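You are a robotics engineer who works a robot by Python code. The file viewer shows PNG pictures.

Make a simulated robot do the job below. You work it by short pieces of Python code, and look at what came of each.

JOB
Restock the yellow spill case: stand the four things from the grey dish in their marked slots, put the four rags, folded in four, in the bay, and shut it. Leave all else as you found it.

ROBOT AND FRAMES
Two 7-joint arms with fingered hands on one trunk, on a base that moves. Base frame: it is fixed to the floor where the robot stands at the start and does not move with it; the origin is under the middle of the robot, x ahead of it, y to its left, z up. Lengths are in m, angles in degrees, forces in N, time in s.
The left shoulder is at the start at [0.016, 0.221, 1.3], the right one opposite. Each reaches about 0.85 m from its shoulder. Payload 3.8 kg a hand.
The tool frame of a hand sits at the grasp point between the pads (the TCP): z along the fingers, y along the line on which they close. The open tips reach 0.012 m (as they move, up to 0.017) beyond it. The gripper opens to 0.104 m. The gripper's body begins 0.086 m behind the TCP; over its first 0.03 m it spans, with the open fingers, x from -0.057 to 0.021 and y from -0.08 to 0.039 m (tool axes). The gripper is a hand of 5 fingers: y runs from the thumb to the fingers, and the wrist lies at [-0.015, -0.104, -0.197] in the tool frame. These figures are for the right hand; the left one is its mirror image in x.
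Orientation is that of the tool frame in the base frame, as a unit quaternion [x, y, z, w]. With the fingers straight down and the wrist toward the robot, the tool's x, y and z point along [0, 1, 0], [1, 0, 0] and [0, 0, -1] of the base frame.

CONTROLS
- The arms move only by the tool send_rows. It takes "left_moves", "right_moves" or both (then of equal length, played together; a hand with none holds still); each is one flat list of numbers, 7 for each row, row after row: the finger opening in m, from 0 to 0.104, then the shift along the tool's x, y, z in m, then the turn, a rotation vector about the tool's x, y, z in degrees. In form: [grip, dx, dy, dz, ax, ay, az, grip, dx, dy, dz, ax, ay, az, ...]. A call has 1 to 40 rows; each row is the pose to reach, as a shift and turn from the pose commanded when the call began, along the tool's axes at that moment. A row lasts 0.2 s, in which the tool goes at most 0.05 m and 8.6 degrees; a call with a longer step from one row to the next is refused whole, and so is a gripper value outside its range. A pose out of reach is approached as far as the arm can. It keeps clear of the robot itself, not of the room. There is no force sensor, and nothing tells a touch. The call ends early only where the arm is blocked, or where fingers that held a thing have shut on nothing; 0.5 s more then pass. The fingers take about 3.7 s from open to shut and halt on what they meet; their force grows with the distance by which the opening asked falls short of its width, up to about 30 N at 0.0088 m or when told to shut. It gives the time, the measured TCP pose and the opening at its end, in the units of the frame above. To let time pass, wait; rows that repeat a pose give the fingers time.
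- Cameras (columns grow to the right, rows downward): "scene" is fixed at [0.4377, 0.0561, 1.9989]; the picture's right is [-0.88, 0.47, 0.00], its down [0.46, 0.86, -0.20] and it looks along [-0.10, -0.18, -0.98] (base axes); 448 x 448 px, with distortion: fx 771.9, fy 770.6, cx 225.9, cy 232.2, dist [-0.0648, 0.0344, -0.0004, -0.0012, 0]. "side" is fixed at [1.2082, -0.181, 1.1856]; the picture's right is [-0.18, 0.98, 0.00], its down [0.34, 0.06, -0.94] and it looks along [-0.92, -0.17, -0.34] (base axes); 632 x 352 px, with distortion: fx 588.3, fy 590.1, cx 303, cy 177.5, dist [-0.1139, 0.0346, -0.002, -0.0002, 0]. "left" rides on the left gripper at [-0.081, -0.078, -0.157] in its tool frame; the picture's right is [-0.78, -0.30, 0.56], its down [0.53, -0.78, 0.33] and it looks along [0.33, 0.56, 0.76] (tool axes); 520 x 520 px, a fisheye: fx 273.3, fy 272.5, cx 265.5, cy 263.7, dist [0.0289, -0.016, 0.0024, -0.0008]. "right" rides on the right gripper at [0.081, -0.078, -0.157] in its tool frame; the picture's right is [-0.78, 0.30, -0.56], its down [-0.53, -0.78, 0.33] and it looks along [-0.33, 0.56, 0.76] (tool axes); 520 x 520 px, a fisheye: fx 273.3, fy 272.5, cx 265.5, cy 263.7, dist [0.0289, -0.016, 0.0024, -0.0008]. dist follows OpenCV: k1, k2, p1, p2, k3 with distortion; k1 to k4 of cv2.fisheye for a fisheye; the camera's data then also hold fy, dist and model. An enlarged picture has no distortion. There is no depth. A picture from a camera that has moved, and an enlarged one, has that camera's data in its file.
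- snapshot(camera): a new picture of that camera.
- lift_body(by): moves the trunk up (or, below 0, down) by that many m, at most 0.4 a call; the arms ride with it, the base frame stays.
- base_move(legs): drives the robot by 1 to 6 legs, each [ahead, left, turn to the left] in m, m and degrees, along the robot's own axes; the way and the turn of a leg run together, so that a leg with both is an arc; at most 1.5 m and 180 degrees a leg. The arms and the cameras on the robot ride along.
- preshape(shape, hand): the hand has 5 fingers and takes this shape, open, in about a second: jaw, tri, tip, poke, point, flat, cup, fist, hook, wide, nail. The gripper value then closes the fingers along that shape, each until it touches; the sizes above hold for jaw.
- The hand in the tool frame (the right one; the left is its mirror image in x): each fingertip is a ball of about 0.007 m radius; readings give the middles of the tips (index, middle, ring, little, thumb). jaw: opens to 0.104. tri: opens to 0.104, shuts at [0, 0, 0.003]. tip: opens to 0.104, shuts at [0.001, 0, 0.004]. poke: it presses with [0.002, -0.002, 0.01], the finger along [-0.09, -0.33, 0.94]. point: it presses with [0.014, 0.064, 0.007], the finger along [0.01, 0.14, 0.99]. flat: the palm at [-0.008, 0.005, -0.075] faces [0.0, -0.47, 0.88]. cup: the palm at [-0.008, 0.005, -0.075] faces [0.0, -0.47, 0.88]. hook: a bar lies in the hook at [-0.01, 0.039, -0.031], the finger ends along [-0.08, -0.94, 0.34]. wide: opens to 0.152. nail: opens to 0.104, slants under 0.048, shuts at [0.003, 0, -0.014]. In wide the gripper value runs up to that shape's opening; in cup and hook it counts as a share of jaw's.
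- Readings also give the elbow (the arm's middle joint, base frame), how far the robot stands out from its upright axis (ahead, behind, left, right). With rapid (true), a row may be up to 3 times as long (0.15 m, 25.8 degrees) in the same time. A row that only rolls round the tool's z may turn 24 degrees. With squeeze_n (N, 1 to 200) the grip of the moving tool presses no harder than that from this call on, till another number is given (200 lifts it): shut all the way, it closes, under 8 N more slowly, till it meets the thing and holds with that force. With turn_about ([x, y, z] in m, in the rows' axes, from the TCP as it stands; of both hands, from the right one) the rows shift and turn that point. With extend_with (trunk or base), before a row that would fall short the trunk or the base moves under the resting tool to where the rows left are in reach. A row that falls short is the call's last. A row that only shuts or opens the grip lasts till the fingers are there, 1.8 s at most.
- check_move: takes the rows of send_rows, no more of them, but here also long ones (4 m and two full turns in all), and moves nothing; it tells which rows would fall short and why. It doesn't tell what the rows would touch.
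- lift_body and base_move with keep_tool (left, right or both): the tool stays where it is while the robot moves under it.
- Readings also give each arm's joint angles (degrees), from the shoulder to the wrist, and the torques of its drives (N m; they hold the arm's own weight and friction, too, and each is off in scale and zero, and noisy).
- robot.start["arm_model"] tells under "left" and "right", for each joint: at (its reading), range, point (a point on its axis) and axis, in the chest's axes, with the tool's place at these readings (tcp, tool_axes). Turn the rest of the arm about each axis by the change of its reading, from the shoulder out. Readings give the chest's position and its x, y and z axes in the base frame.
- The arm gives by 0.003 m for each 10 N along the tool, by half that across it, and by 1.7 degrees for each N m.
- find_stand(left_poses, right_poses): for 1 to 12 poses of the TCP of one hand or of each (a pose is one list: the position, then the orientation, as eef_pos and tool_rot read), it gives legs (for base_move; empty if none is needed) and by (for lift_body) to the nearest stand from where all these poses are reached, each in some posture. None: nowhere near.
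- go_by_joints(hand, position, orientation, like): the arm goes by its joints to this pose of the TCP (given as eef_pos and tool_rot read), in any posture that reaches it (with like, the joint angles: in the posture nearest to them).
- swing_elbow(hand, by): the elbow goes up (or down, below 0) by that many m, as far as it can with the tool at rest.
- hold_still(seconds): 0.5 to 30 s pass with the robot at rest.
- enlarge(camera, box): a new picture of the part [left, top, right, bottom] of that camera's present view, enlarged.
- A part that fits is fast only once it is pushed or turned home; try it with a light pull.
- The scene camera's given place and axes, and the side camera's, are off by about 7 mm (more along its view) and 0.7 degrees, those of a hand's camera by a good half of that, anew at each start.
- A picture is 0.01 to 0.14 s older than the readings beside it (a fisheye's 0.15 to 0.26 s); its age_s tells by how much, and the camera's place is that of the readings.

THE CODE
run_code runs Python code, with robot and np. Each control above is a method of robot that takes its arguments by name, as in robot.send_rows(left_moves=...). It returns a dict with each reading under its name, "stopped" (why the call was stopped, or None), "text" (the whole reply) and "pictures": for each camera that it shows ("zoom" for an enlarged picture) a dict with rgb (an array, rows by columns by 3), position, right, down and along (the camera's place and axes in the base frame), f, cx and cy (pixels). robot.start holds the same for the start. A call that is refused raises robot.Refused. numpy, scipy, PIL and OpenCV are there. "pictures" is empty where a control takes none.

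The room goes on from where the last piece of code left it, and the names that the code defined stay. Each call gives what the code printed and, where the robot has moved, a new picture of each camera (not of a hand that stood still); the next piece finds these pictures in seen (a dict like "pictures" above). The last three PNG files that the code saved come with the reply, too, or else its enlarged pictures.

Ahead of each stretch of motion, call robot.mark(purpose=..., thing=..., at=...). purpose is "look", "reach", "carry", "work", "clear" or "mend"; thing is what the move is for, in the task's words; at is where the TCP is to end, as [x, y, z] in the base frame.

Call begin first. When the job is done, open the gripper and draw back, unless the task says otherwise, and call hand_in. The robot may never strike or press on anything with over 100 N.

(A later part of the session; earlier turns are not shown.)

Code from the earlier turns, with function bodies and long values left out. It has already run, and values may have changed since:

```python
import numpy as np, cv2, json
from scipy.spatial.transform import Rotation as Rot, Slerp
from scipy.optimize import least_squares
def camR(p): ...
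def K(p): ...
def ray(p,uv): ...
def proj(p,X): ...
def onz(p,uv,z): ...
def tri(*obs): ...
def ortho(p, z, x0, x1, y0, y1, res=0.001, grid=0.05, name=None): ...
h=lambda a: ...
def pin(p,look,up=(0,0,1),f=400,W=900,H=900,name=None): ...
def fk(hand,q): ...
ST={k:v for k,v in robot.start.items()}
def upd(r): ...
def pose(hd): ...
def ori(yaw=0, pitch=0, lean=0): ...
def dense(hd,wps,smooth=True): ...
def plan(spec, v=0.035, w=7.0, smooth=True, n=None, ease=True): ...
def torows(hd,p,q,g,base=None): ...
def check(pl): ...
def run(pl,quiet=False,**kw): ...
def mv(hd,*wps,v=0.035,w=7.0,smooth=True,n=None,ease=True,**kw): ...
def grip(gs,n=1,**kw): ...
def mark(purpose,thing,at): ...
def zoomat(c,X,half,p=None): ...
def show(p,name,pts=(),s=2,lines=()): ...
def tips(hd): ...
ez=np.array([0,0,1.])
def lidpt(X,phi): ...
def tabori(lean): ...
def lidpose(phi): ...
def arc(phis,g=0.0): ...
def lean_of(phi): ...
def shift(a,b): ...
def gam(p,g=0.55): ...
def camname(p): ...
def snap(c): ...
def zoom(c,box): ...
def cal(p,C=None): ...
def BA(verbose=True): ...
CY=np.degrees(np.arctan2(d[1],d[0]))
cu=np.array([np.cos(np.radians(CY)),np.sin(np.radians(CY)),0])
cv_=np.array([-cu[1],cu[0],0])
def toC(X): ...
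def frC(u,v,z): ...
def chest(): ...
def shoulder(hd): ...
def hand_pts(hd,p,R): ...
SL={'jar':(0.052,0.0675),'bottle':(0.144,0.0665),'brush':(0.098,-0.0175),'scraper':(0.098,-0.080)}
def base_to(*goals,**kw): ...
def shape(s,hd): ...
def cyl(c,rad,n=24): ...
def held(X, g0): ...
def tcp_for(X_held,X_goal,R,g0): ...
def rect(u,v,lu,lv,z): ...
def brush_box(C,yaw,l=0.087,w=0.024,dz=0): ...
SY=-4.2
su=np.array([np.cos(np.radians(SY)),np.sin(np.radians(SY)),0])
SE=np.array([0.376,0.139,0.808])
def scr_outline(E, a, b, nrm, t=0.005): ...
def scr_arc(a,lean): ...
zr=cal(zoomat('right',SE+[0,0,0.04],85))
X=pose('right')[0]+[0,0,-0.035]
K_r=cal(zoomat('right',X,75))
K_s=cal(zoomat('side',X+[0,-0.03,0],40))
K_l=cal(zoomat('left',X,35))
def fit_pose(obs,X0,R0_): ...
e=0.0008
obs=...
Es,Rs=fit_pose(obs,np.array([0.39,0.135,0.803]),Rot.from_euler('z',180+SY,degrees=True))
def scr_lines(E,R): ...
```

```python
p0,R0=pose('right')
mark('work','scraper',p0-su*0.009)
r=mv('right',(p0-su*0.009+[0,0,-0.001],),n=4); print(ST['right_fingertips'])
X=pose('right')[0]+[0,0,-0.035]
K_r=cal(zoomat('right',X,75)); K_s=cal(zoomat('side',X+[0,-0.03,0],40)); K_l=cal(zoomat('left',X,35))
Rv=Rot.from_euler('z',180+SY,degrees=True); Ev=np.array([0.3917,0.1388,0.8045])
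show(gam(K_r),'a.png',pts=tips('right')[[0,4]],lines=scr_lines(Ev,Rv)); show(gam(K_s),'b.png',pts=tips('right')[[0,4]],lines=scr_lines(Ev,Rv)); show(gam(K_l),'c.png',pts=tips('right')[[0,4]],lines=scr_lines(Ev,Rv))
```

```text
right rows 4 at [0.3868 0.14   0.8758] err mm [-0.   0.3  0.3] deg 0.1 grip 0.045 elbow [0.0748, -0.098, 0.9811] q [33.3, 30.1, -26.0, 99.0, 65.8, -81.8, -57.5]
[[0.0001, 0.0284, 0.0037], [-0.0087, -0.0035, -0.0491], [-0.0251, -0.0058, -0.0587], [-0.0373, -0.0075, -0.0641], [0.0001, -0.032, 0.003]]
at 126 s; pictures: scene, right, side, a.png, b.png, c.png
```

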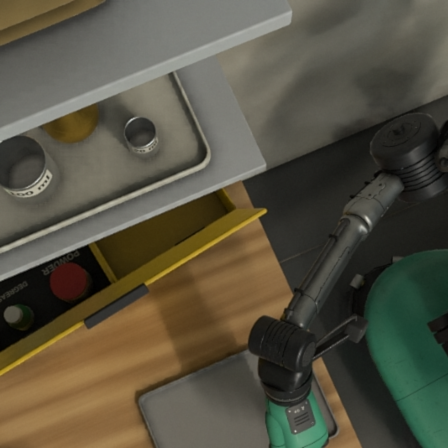

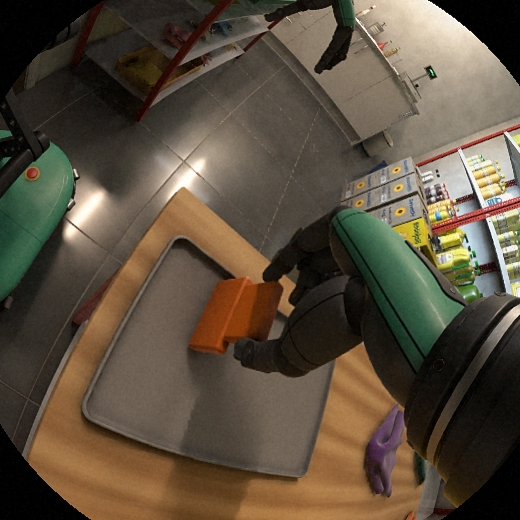

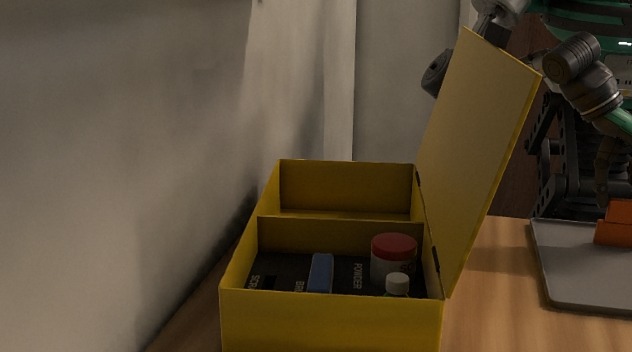

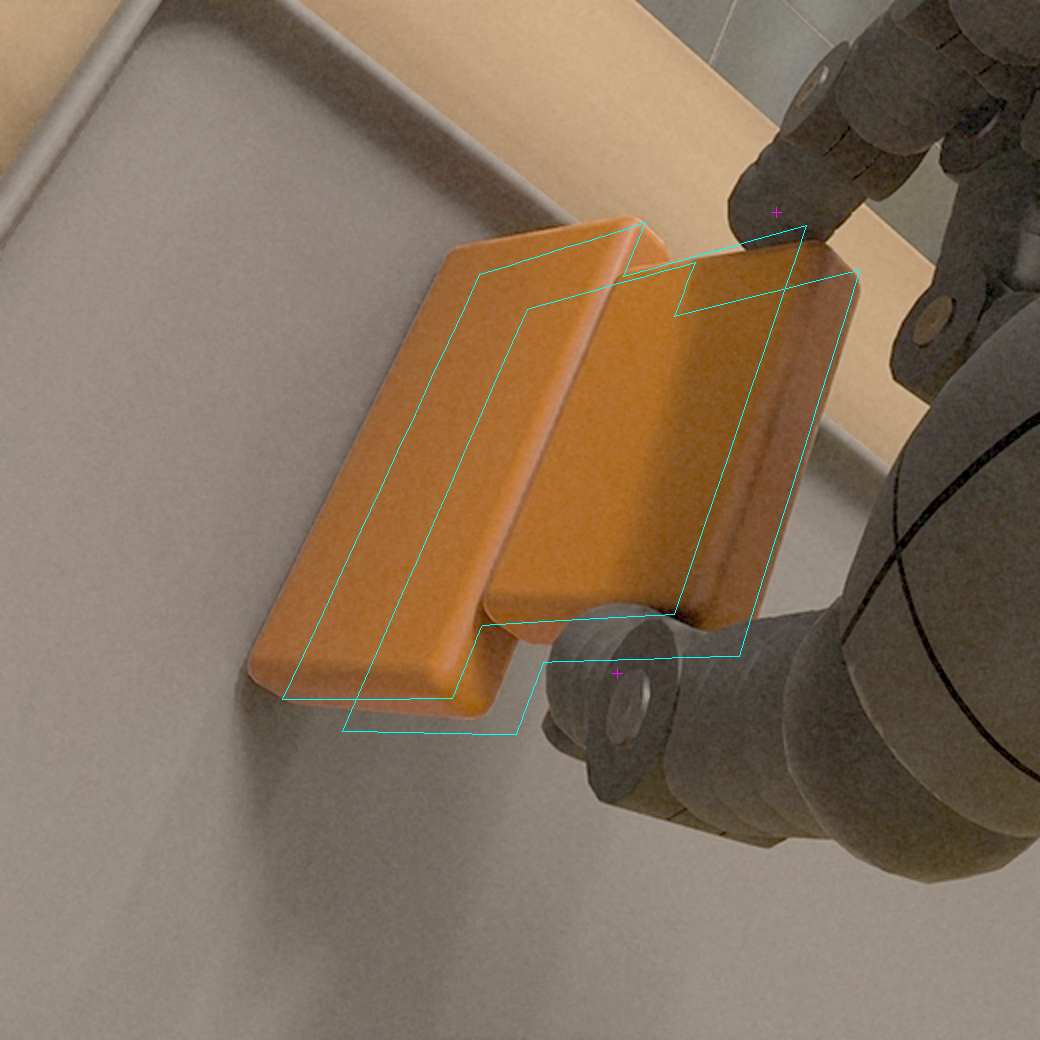

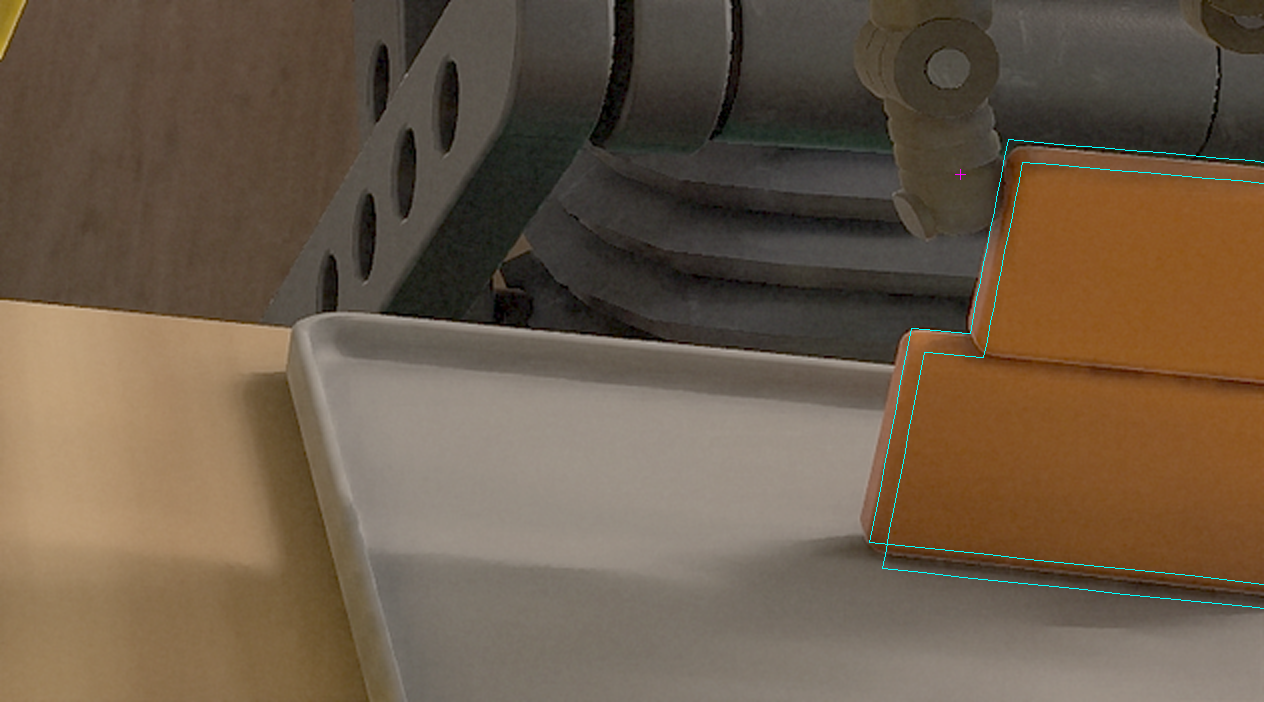

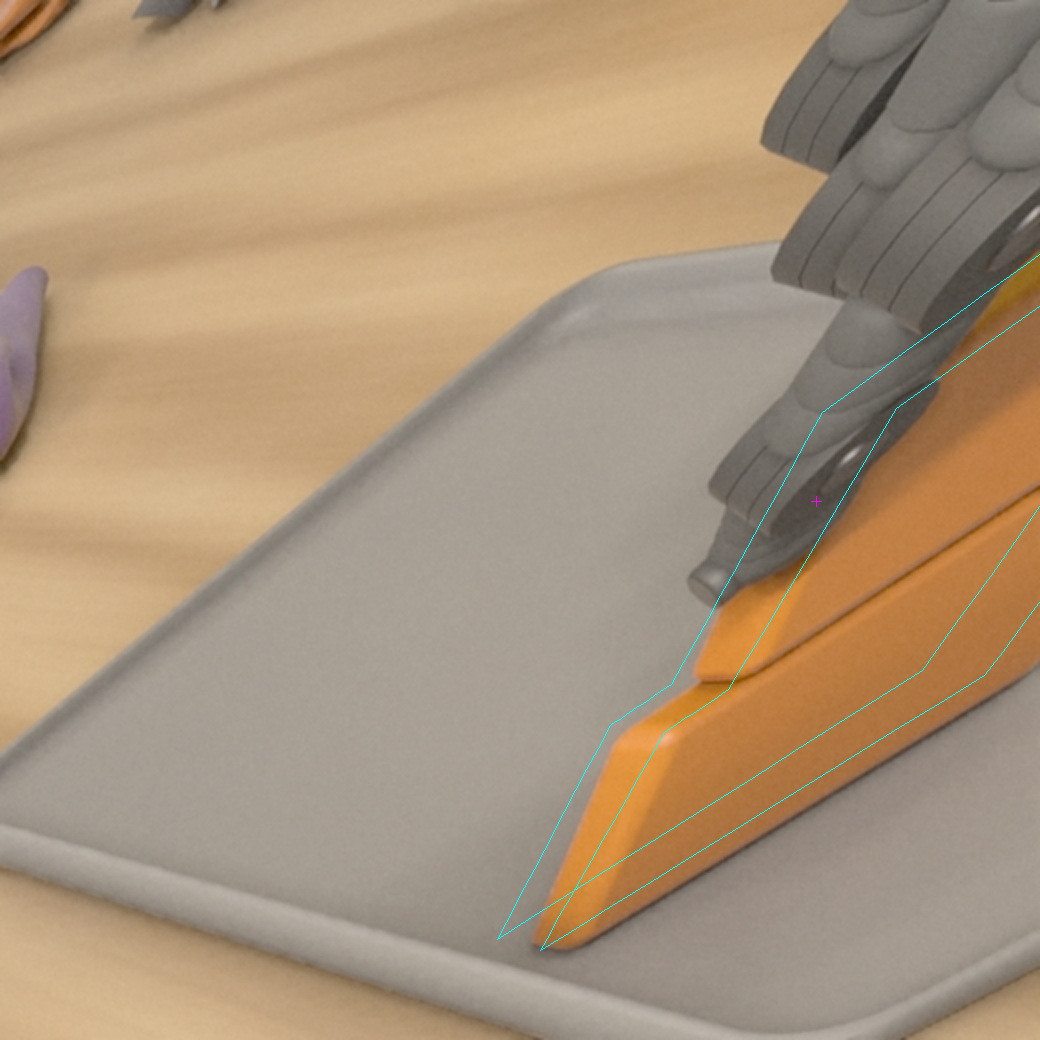

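```python
p0,R0=pose('right')
mark('carry','scraper',frC(*SL['scraper'],0.875))
r=mv('right',(p0+[0,0,0.012],),n=4,squeeze_n=6); print(ST['right_fingertips'])
X=pose('right')[0]+[0,0,-0.035]
K_r=cal(zoomat('right',X,75)); gS=pose('right')
show(gam(K_r),'a.png',pts=tips('right')[[0,4]])
```

```text
right rows 4 at [0.3869 0.1405 0.8876] err mm [ 0.1  0.5 -0.2] deg 0.0 grip 0.0449 elbow [0.0781, -0.0979, 0.9839] q [34.3, 30.2, -25.7, 99.9, 66.2, -83.1, -56.3]
[[0.0, 0.0281, 0.0041], [-0.0089, -0.0036, -0.0577], [-0.0249, -0.0051, -0.0638], [-0.0373, -0.006, -0.0688], [0.0001, -0.032, 0.003]]
at 127 s; pictures: scene, right, side, a.png
```

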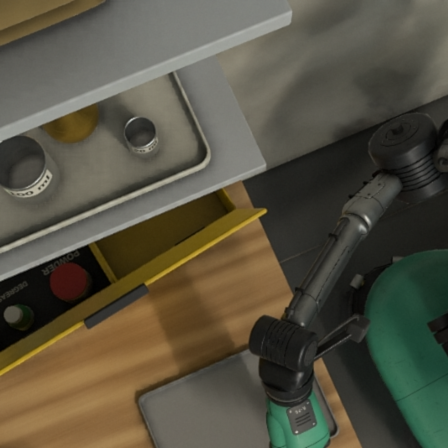

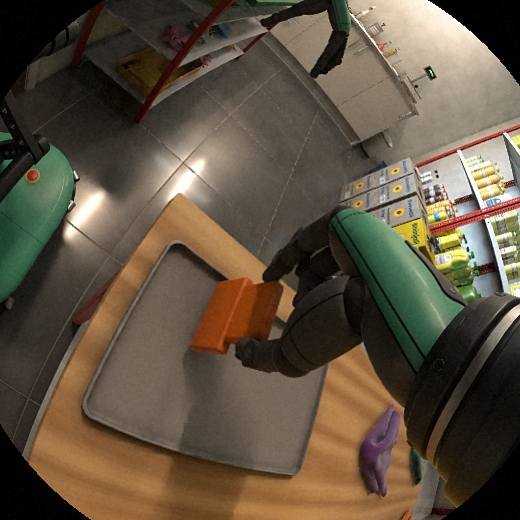

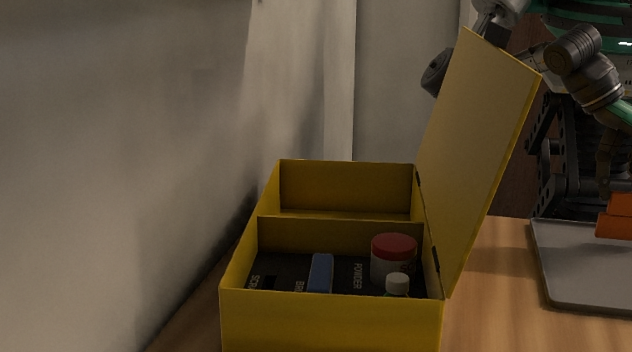

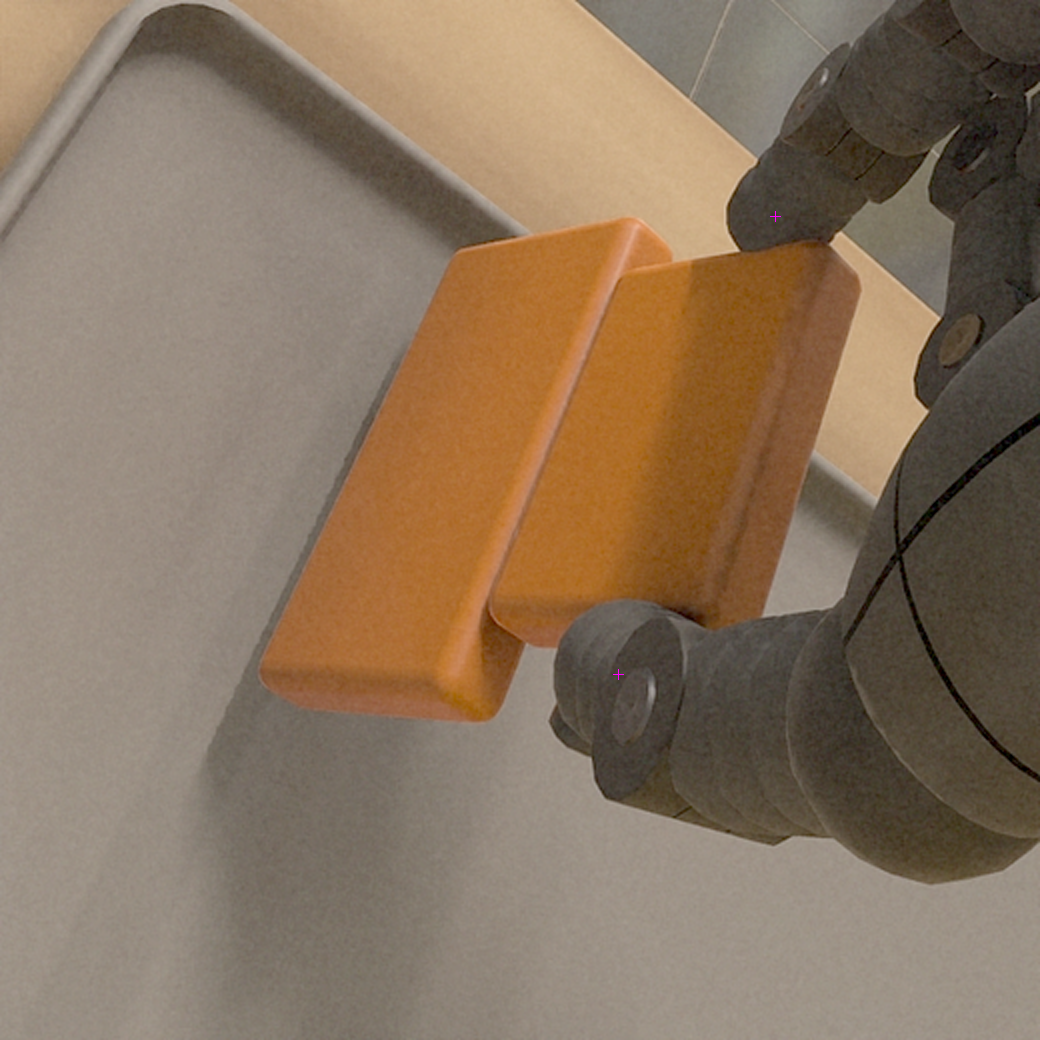

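```python
obs=[(K_r,h((259,675)),(.005-e,.034-e,e)),(K_r,h((457,252)),(.005-e,-.034+e,e)),(K_r,h((630,216)),(.005-e,-.034+e,.04-e)),(K_r,h((456,680)),(.005-e,.034-e,.04-e)),(K_r,h((822,241)),(.005-e,-.024+e,.075-e)),(K_r,h((861,287)),(-.005+e,-.024+e,.075-e)),(K_r,h((489,721)),(-.005+e,.034-e,.04-e)),(K_r,h((490,612)),(.005-e,.024-e,.04+e)),(K_r,h((292,711)),(-.005+e,.034-e,e))]
Es,Rs=fit_pose(obs,np.array([0.385,0.139,0.817]),Rv); print(Es,Rs.as_matrix().T, Rs.inv().apply(tips('right')[[0,4]]-Es))
mark('carry','scraper',frC(*SL['scraper'],0.875))
r=mv('right',((0.35,0.09,0.945),ori(50,0,7)),((0.268,-0.035,0.975),ori(CY,0,3)),v=0.035,w=7)
print(ST['stands out'],ST['right_fingertips'])
by=max(0.06,ST['stands out'][3]-0.383+0.014); print(by)
base_to((-0.148,0.23,0),(-0.148,by,0),(-0.045,by-0.008,0))
X=pose('right')[0]+[0,0,-0.035]
K_r=cal(zoomat('right',X,75)); K_s=cal(zoomat('side',X,40))
def scr_now():
    p,R=pose('right'); return held(Es,gS),R*gS[1].inv()*Rs
show(gam(K_r),'a.png',lines=scr_lines(*scr_now()),s=1); show(gam(K_s),'b.png',lines=scr_lines(*scr_now()))
```

```text
res mm [-1.1  0.4 -0.7  0.3  1.   0.3 -1.2  1.1 -0.1  0.5 -0.2 -0.5  1.1 -0.3  0.  -1.   1.1 -0.8]
[0.3831 0.1386 0.8196] [[-0.9893  0.0759  0.1243]
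 [-0.0749 -0.9971  0.0128]
 [ 0.1249  0.0033  0.9922]] [[ 0.0037 -0.0294  0.0643]
 [ 0.0039  0.0307  0.0647]]
right rows 13 at [ 0.2683 -0.0357  0.9758] err mm [ 0.3 -0.7  0.8] deg 0.3 grip 0.0449 elbow [-0.0751, -0.1522, 0.9732] q [-3.0, 38.8, 17.1, 143.7, 39.6, -96.8, 16.4]
[0.48, 0.38, 0.58, 0.49] [[0.0, 0.0281, 0.0041], [-0.0091, -0.0035, -0.0587], [-0.0251, -0.0046, -0.0649], [-0.0375, -0.0058, -0.0701], [0.0001, -0.032, 0.003]]
0.12099999999999998
base [-0.0489, 0.1126, -0.2] R [0.3313, -0.1793, 0.9748] L [0.3564, 0.3967, 0.8998]
at 134 s; pictures: scene, right, left, side, a.png, b.png
```

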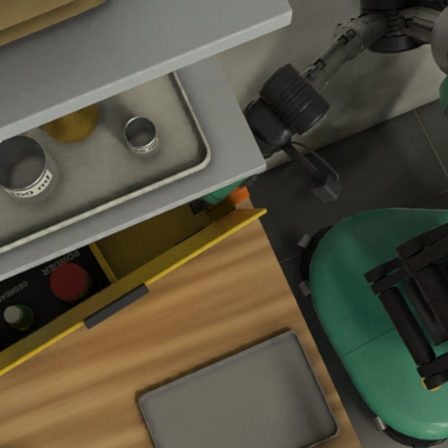

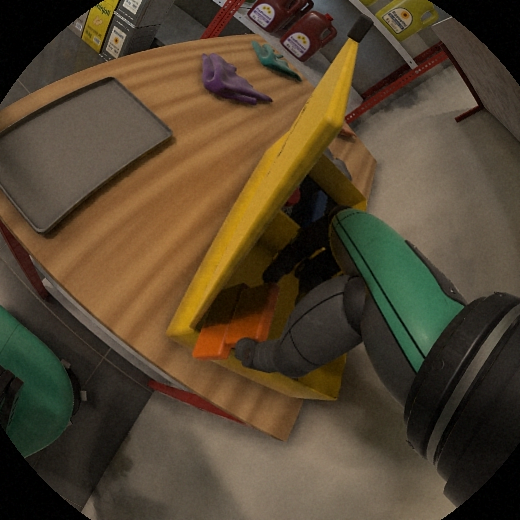

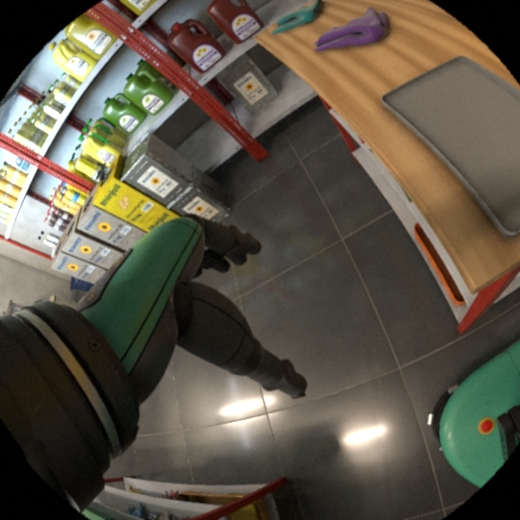

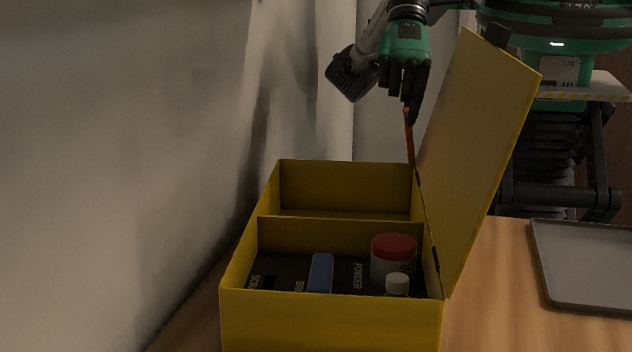

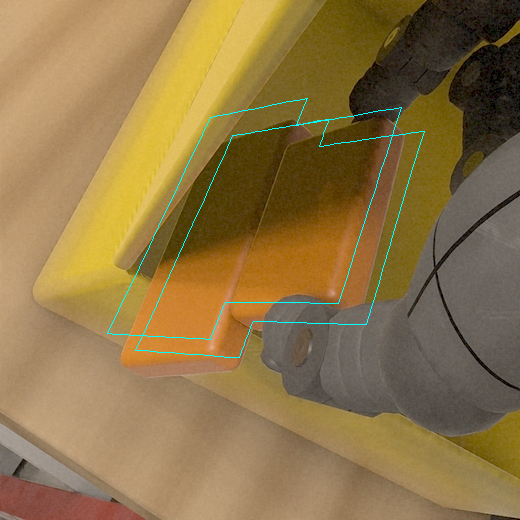

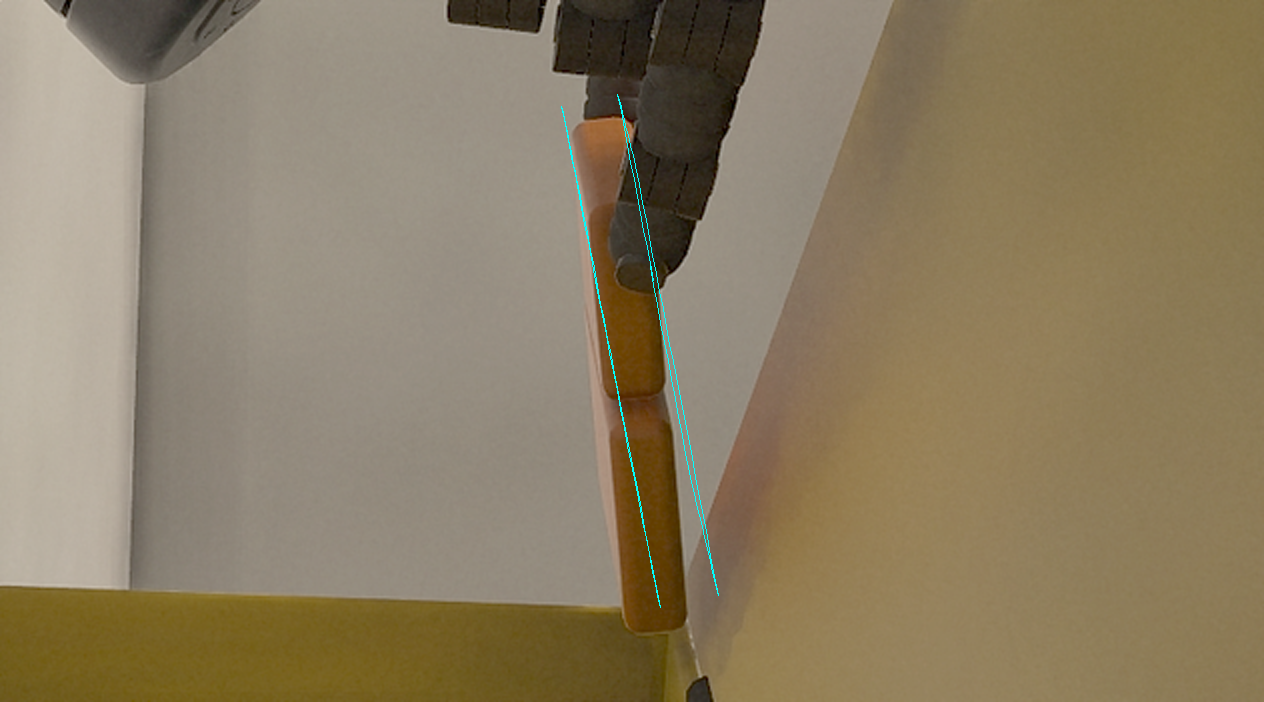

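```python
obs=[(K_r,(121,361),(.005-e,.034-e,e)),(K_r,(292,120),(.005-e,-.034+e,.04-e)),(K_r,(213,354),(.005-e,.034-e,.04-e)),(K_r,(385,118),(.005-e,-.024+e,.075-e)),(K_r,(404,140),(-.005+e,-.024+e,.075-e)),(K_r,(234,374),(-.005+e,.034-e,.04-e)),(K_r,(230,314),(.005-e,.024-e,.04+e)),(K_r,(139,378),(-.005+e,.034-e,e)),
(K_s,h((627,632)),(-.005+e,-.034+e,e)),(K_s,h((685,626)),(.005-e,-.034+e,e)),(K_s,h((612,428)),(-.005+e,-.034+e,.04-e)),(K_s,h((668,420)),(.005-e,-.034+e,.04-e)),(K_s,h((574,123)),(-.005+e,.024-e,.075-e))]
E_,R_=scr_now(); Es,Rs=fit_pose(obs,E_,R_); gS=pose('right'); print(Es,Rs.as_matrix().T, Rs.inv().apply(tips('right')[[0,4]]-Es))
Rgoal=Rot.from_matrix(np.stack([cv_,-cu,ez],1))
RT=Rgoal*Rs.inv()*gS[1]; print('turn',np.degrees((RT*gS[1].inv()).as_rotvec()))
slot=frC(*SL['scraper'],0.8296)
hov=tcp_for(Es,slot+[0,0,0.014],RT,gS); print(hov)
pl=plan({'right':[((0.335,-0.205,0.984),),((0.44,-0.28,0.985),RT),((hov[0]-0.012,hov[1]+0.002,0.972),),(hov,)]},v=[0.02,0.035,0.035,0.018]); check(pl)
print({k:v.round(3) for k,v in hand_pts('right',hov,RT).items()})
```

```text
res mm [-1.3  0.6 -0.2  0.3 -0.5 -0.1 -1.7  0.6 -1.1 -0.3  1.  -1.6 -0.  -0.7  0.7 -0.4  0.9 -0.8 -0.7 -0.8 -0.5 -0.6 -1.6 -0.3 -1.4  0. ]
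[ 0.3224 -0.1734  0.9027] [[-0.0758  0.9832  0.1661]
 [-0.991  -0.0927  0.0967]
 [ 0.1104 -0.1573  0.9814]] [[ 0.0042 -0.0286  0.0713]
 [ 0.005   0.0303  0.0667]]
turn [-9.098  -6.3253 -0.5331]
[ 0.6338 -0.3256  0.9163]
every row is in reach
right fingertips at the last pose, as now bent (base frame): [[0.66, -0.324, 0.916], [0.624, -0.322, 0.976], [0.622, -0.336, 0.986], [0.622, -0.347, 0.993], [0.601, -0.329, 0.911]]
{'wrist': array([ 0.51 , -0.306,  1.101]), 'cam': array([ 0.535, -0.219,  1.044]), 'idxknuckle': array([ 0.67 , -0.289,  0.979]), 'littleknuckle': array([ 0.67 , -0.363,  0.99 ]), 'thumbbase': array([ 0.566, -0.313,  0.988])}
at 134 s; pictures: scene, side
```

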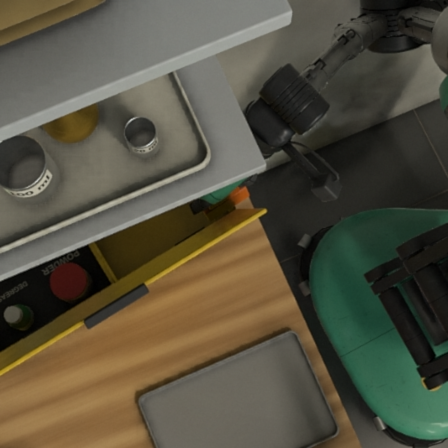

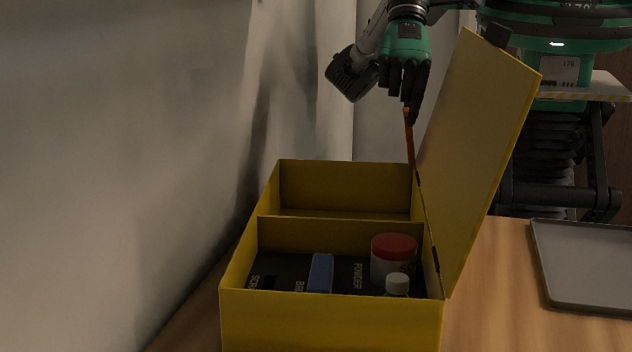

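```python
pl=plan({'right':[((0.338,-0.21,0.984),),((0.42,-0.285,0.985),RT),((hov[0]-0.012,hov[1]+0.002,0.972),),(hov,)]},v=[0.016,0.03,0.035,0.018])
r=run(pl); print(ST['right_fingertips'])
X=pose('right')[0]+[0,0,-0.045]
K_r=cal(zoomat('right',X,80)); K_s=cal(zoomat('side',X,48)); SR=rect(*SL['scraper'],0.0725,0.014,0.8296)
show(gam(K_r,0.45),'a.png',lines=scr_lines(*scr_now())+[SR]); show(gam(K_s,0.45),'b.png',lines=scr_lines(*scr_now())+[SR])
```

```text
right rows 16 at [ 0.6329 -0.3256  0.9173] err mm [-0.9  0.   1. ] deg 0.3 grip 0.045 elbow [0.1872, -0.2619, 1.044] q [50.7, 33.6, -14.3, 61.8, 30.4, -60.5, -12.6]
[[-0.0004, 0.0271, 0.0041], [-0.0091, -0.0035, -0.0587], [-0.0251, -0.0046, -0.0649], [-0.0375, -0.0058, -0.0701], [0.0001, -0.032, 0.003]]
at 137 s; pictures: scene, right, side, a.png, b.png
```

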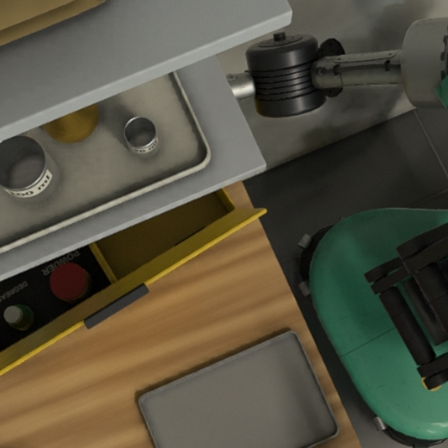

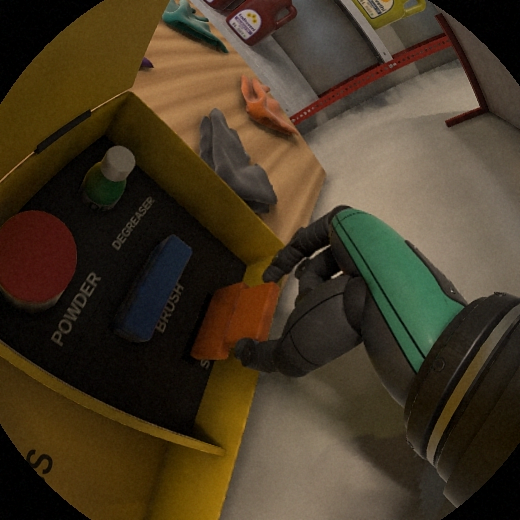

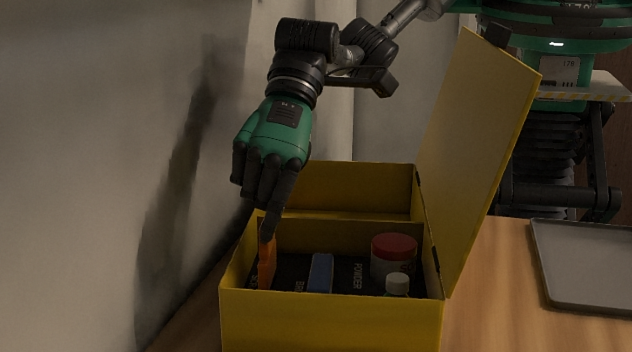

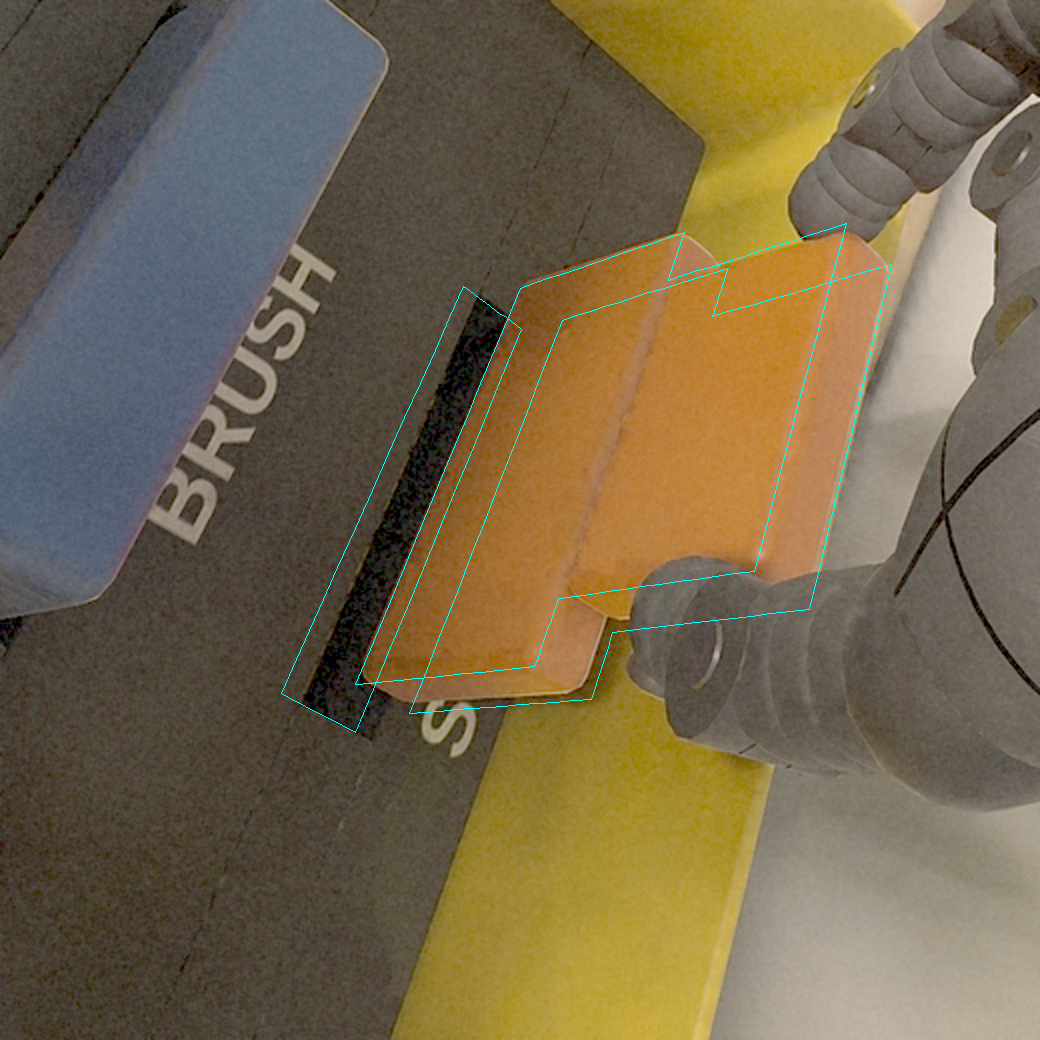

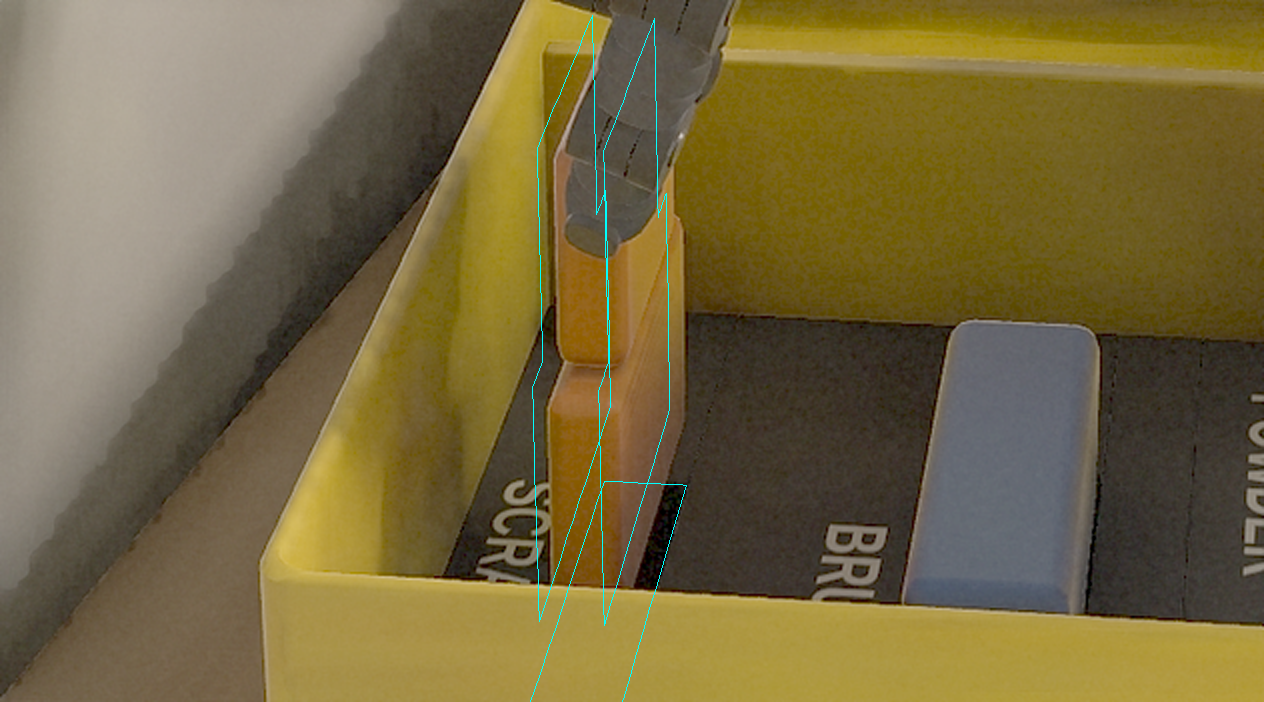

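```python
tg=pose('right')[0]-cv_*0.0026
mark('carry','scraper',(tg[0],tg[1],0.877))
r=mv('right',((tg[0],tg[1],0.911),),((tg[0],tg[1],0.894),),v=0.006); print(ST['right_fingertips'])
X=pose('right')[0]+[0,0,-0.035]
K_r=cal(zoomat('right',X,80)); K_s=cal(zoomat('side',X,48))
show(gam(K_r,0.45),'a.png',lines=scr_lines(*scr_now()),s=1); show(gam(K_s,0.45),'b.png',lines=scr_lines(*scr_now()),s=1)
```

```text
right rows 5 at [ 0.633  -0.3282  0.8935] err mm [-0.1 -0.  -0.5] deg 0.0 grip 0.045 elbow [0.1851, -0.2588, 1.039] q [49.5, 33.0, -14.4, 59.4, 30.3, -57.2, -13.4]
[[-0.0004, 0.0271, 0.0041], [-0.0091, -0.0035, -0.0587], [-0.0251, -0.0046, -0.0649], [-0.0375, -0.0058, -0.0701], [0.0001, -0.032, 0.003]]
at 139 s; pictures: scene, right, side, a.png, b.png
```

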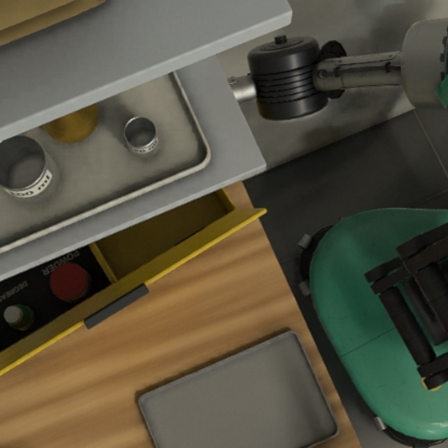

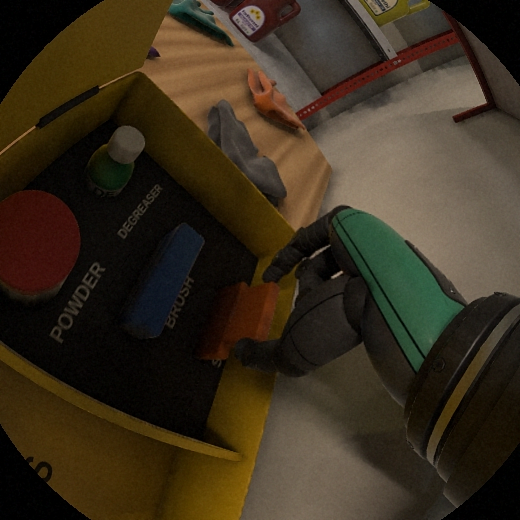

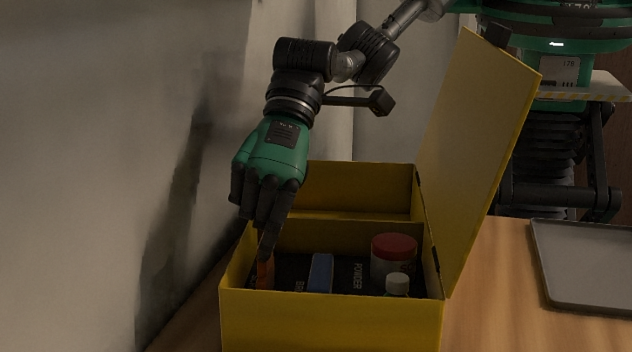

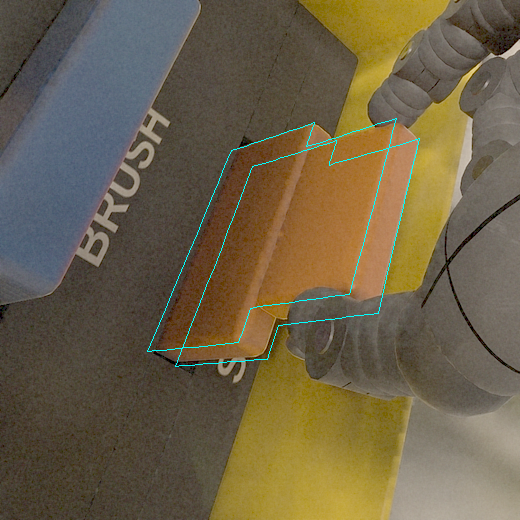

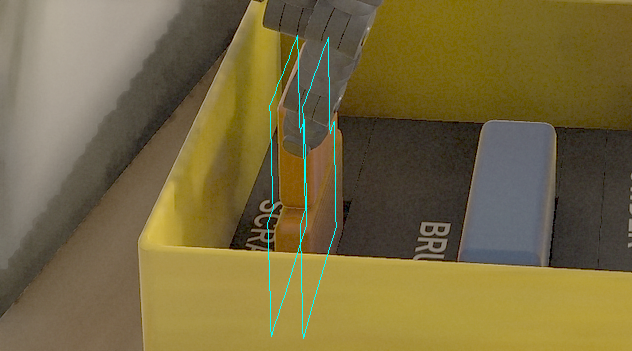

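```python
tg[2]=0.877
r=mv('right',(tg,),v=0.006); print(ST['right_fingertips'])
mark('clear','scraper',(0.33,-0.21,0.94))
r=grip({'right':0.064},n=2)
r=mv('right',(tg+[0,0.005,0.032],),((0.56,-0.29,0.93),ori(CY,0,5)),((0.335,-0.205,0.935),ori(CY,0,-4)),v=[0.018,0.035,0.045])
zs=cal(zoom('side',[205,200,465,310])); show(gam(zs,0.5),'b.png'); print(ST['stands out'])
```

```text
right rows 4 at [ 0.6333 -0.3283  0.878 ] err mm [ 0.2 -0.1  1. ] deg 0.0 grip 0.045 elbow [0.185, -0.256, 1.0361] q [48.8, 32.4, -14.5, 57.8, 30.2, -55.0, -13.8]
[[0.0005, 0.0279, 0.0033], [-0.0091, -0.0035, -0.0587], [-0.0251, -0.0046, -0.0649], [-0.0375, -0.0058, -0.0701], [0.0001, -0.032, 0.003]]
{'right': 0.0643}
right rows 11 at [ 0.3355 -0.2031  0.936 ] err mm [0.5 1.9 1. ] deg 0.4 grip 0.0643 elbow [-0.0499, -0.285, 0.9681] q [-11.6, 35.3, 24.4, 137.0, 46.0, -85.9, 10.1]
[0.48, 0.36, 0.58, 0.47]
at 144 s; pictures: scene, right, side, b.png
```

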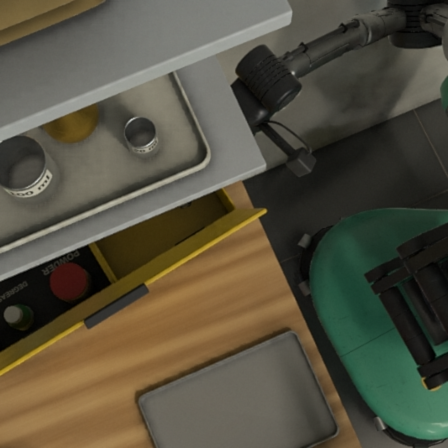

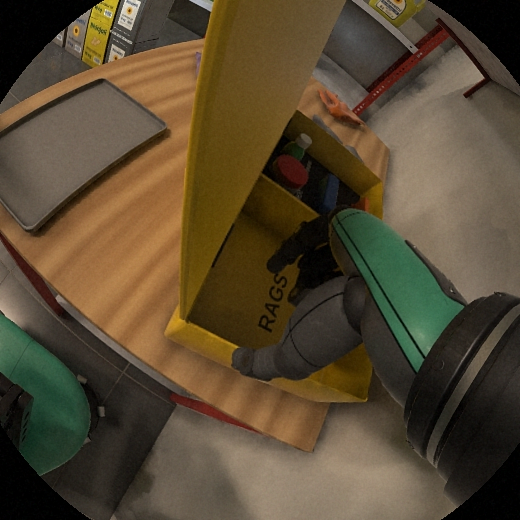

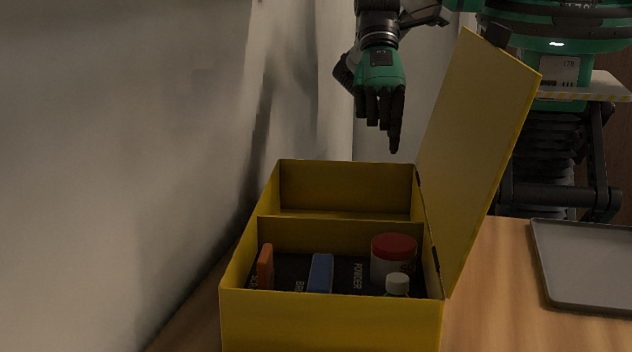

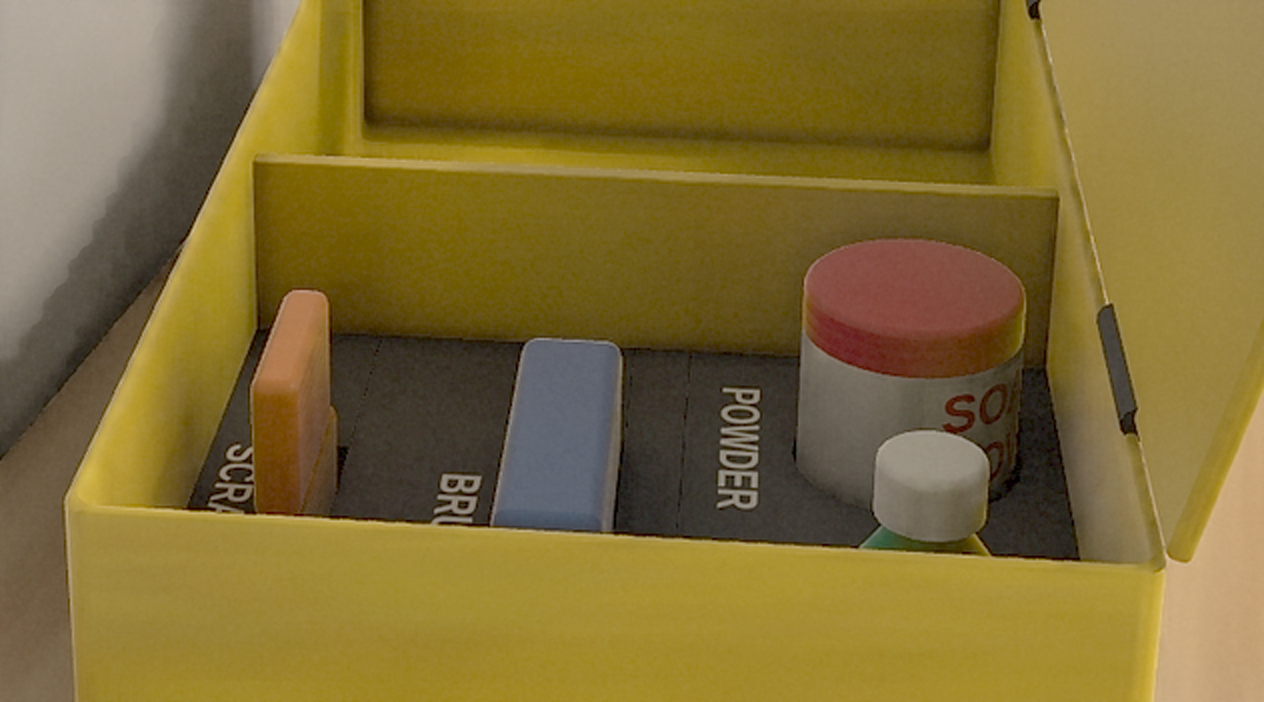

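```python
mark('reach','rags',(0.80,0.05,0.95))
r=upd(robot.swing_elbow(hand='left',by=-0.2)); print(ST['left_elbow'],ST['left_joint angles'],ST['stands out'])
r=base_to((-0.145,0.125,0),(-0.125,0.38,0))
```

```text
[0.0191, 0.6291, 1.1901] [15.3, 90.7, -31.4, 136.3, 40.9, -53.1, 63.6] [0.48, 0.36, 0.58, 0.47]
base [-0.1192, 0.3798, 0.3] R [0.2615, 0.0641, 0.9356] L [0.2781, 0.6634, 0.9003]
at 150 s; pictures: scene, right, left, side
```

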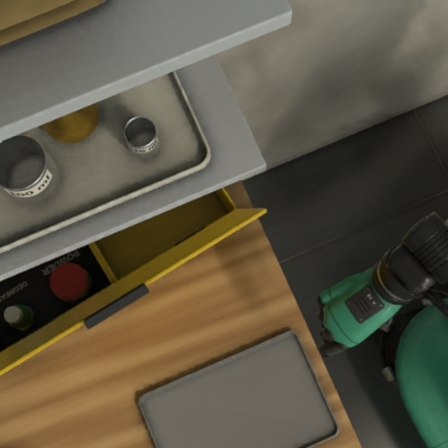

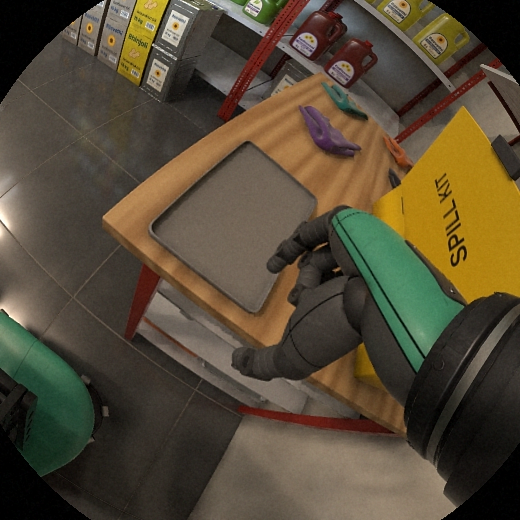

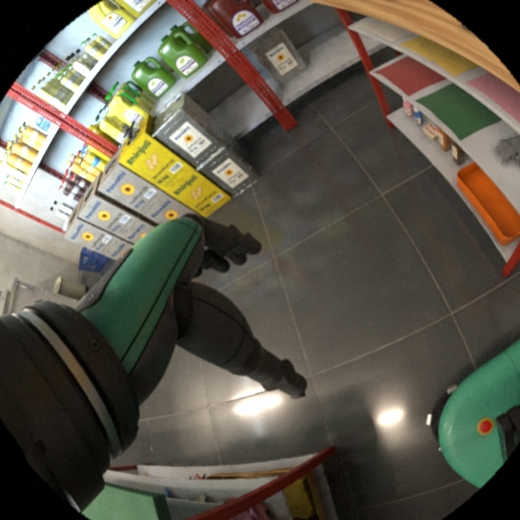

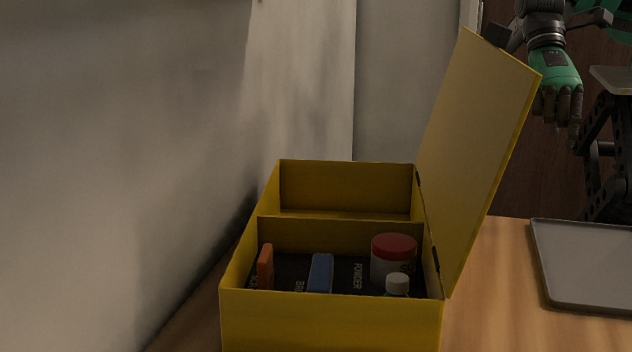

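```python
print(ST['left_elbow'],ST['left_joint angles'],ST['stands out'],ST['chest position'])
M_l=cal(zoom('left',[60,380,360,520])); show(gam(M_l),'a.png')
print(robot.check_move(left_moves=[0.104,0,0.05,0,0,0,0])['text'])
```

```text
[-0.0588, 0.8951, 1.19] [15.3, 90.7, -31.5, 136.3, 41.0, -52.9, 63.7] [0.48, 0.38, 0.58, 0.47] [-0.1238, 0.3806, 1.2007]
every row is in reach
left fingertips at the last pose, as now bent (base frame): [[0.386, 0.658, 0.898], [0.387, 0.675, 0.897], [0.388, 0.692, 0.9], [0.385, 0.708, 0.919], [0.269, 0.664, 0.898]]
at 150 s; pictures: scene, side, a.png
```

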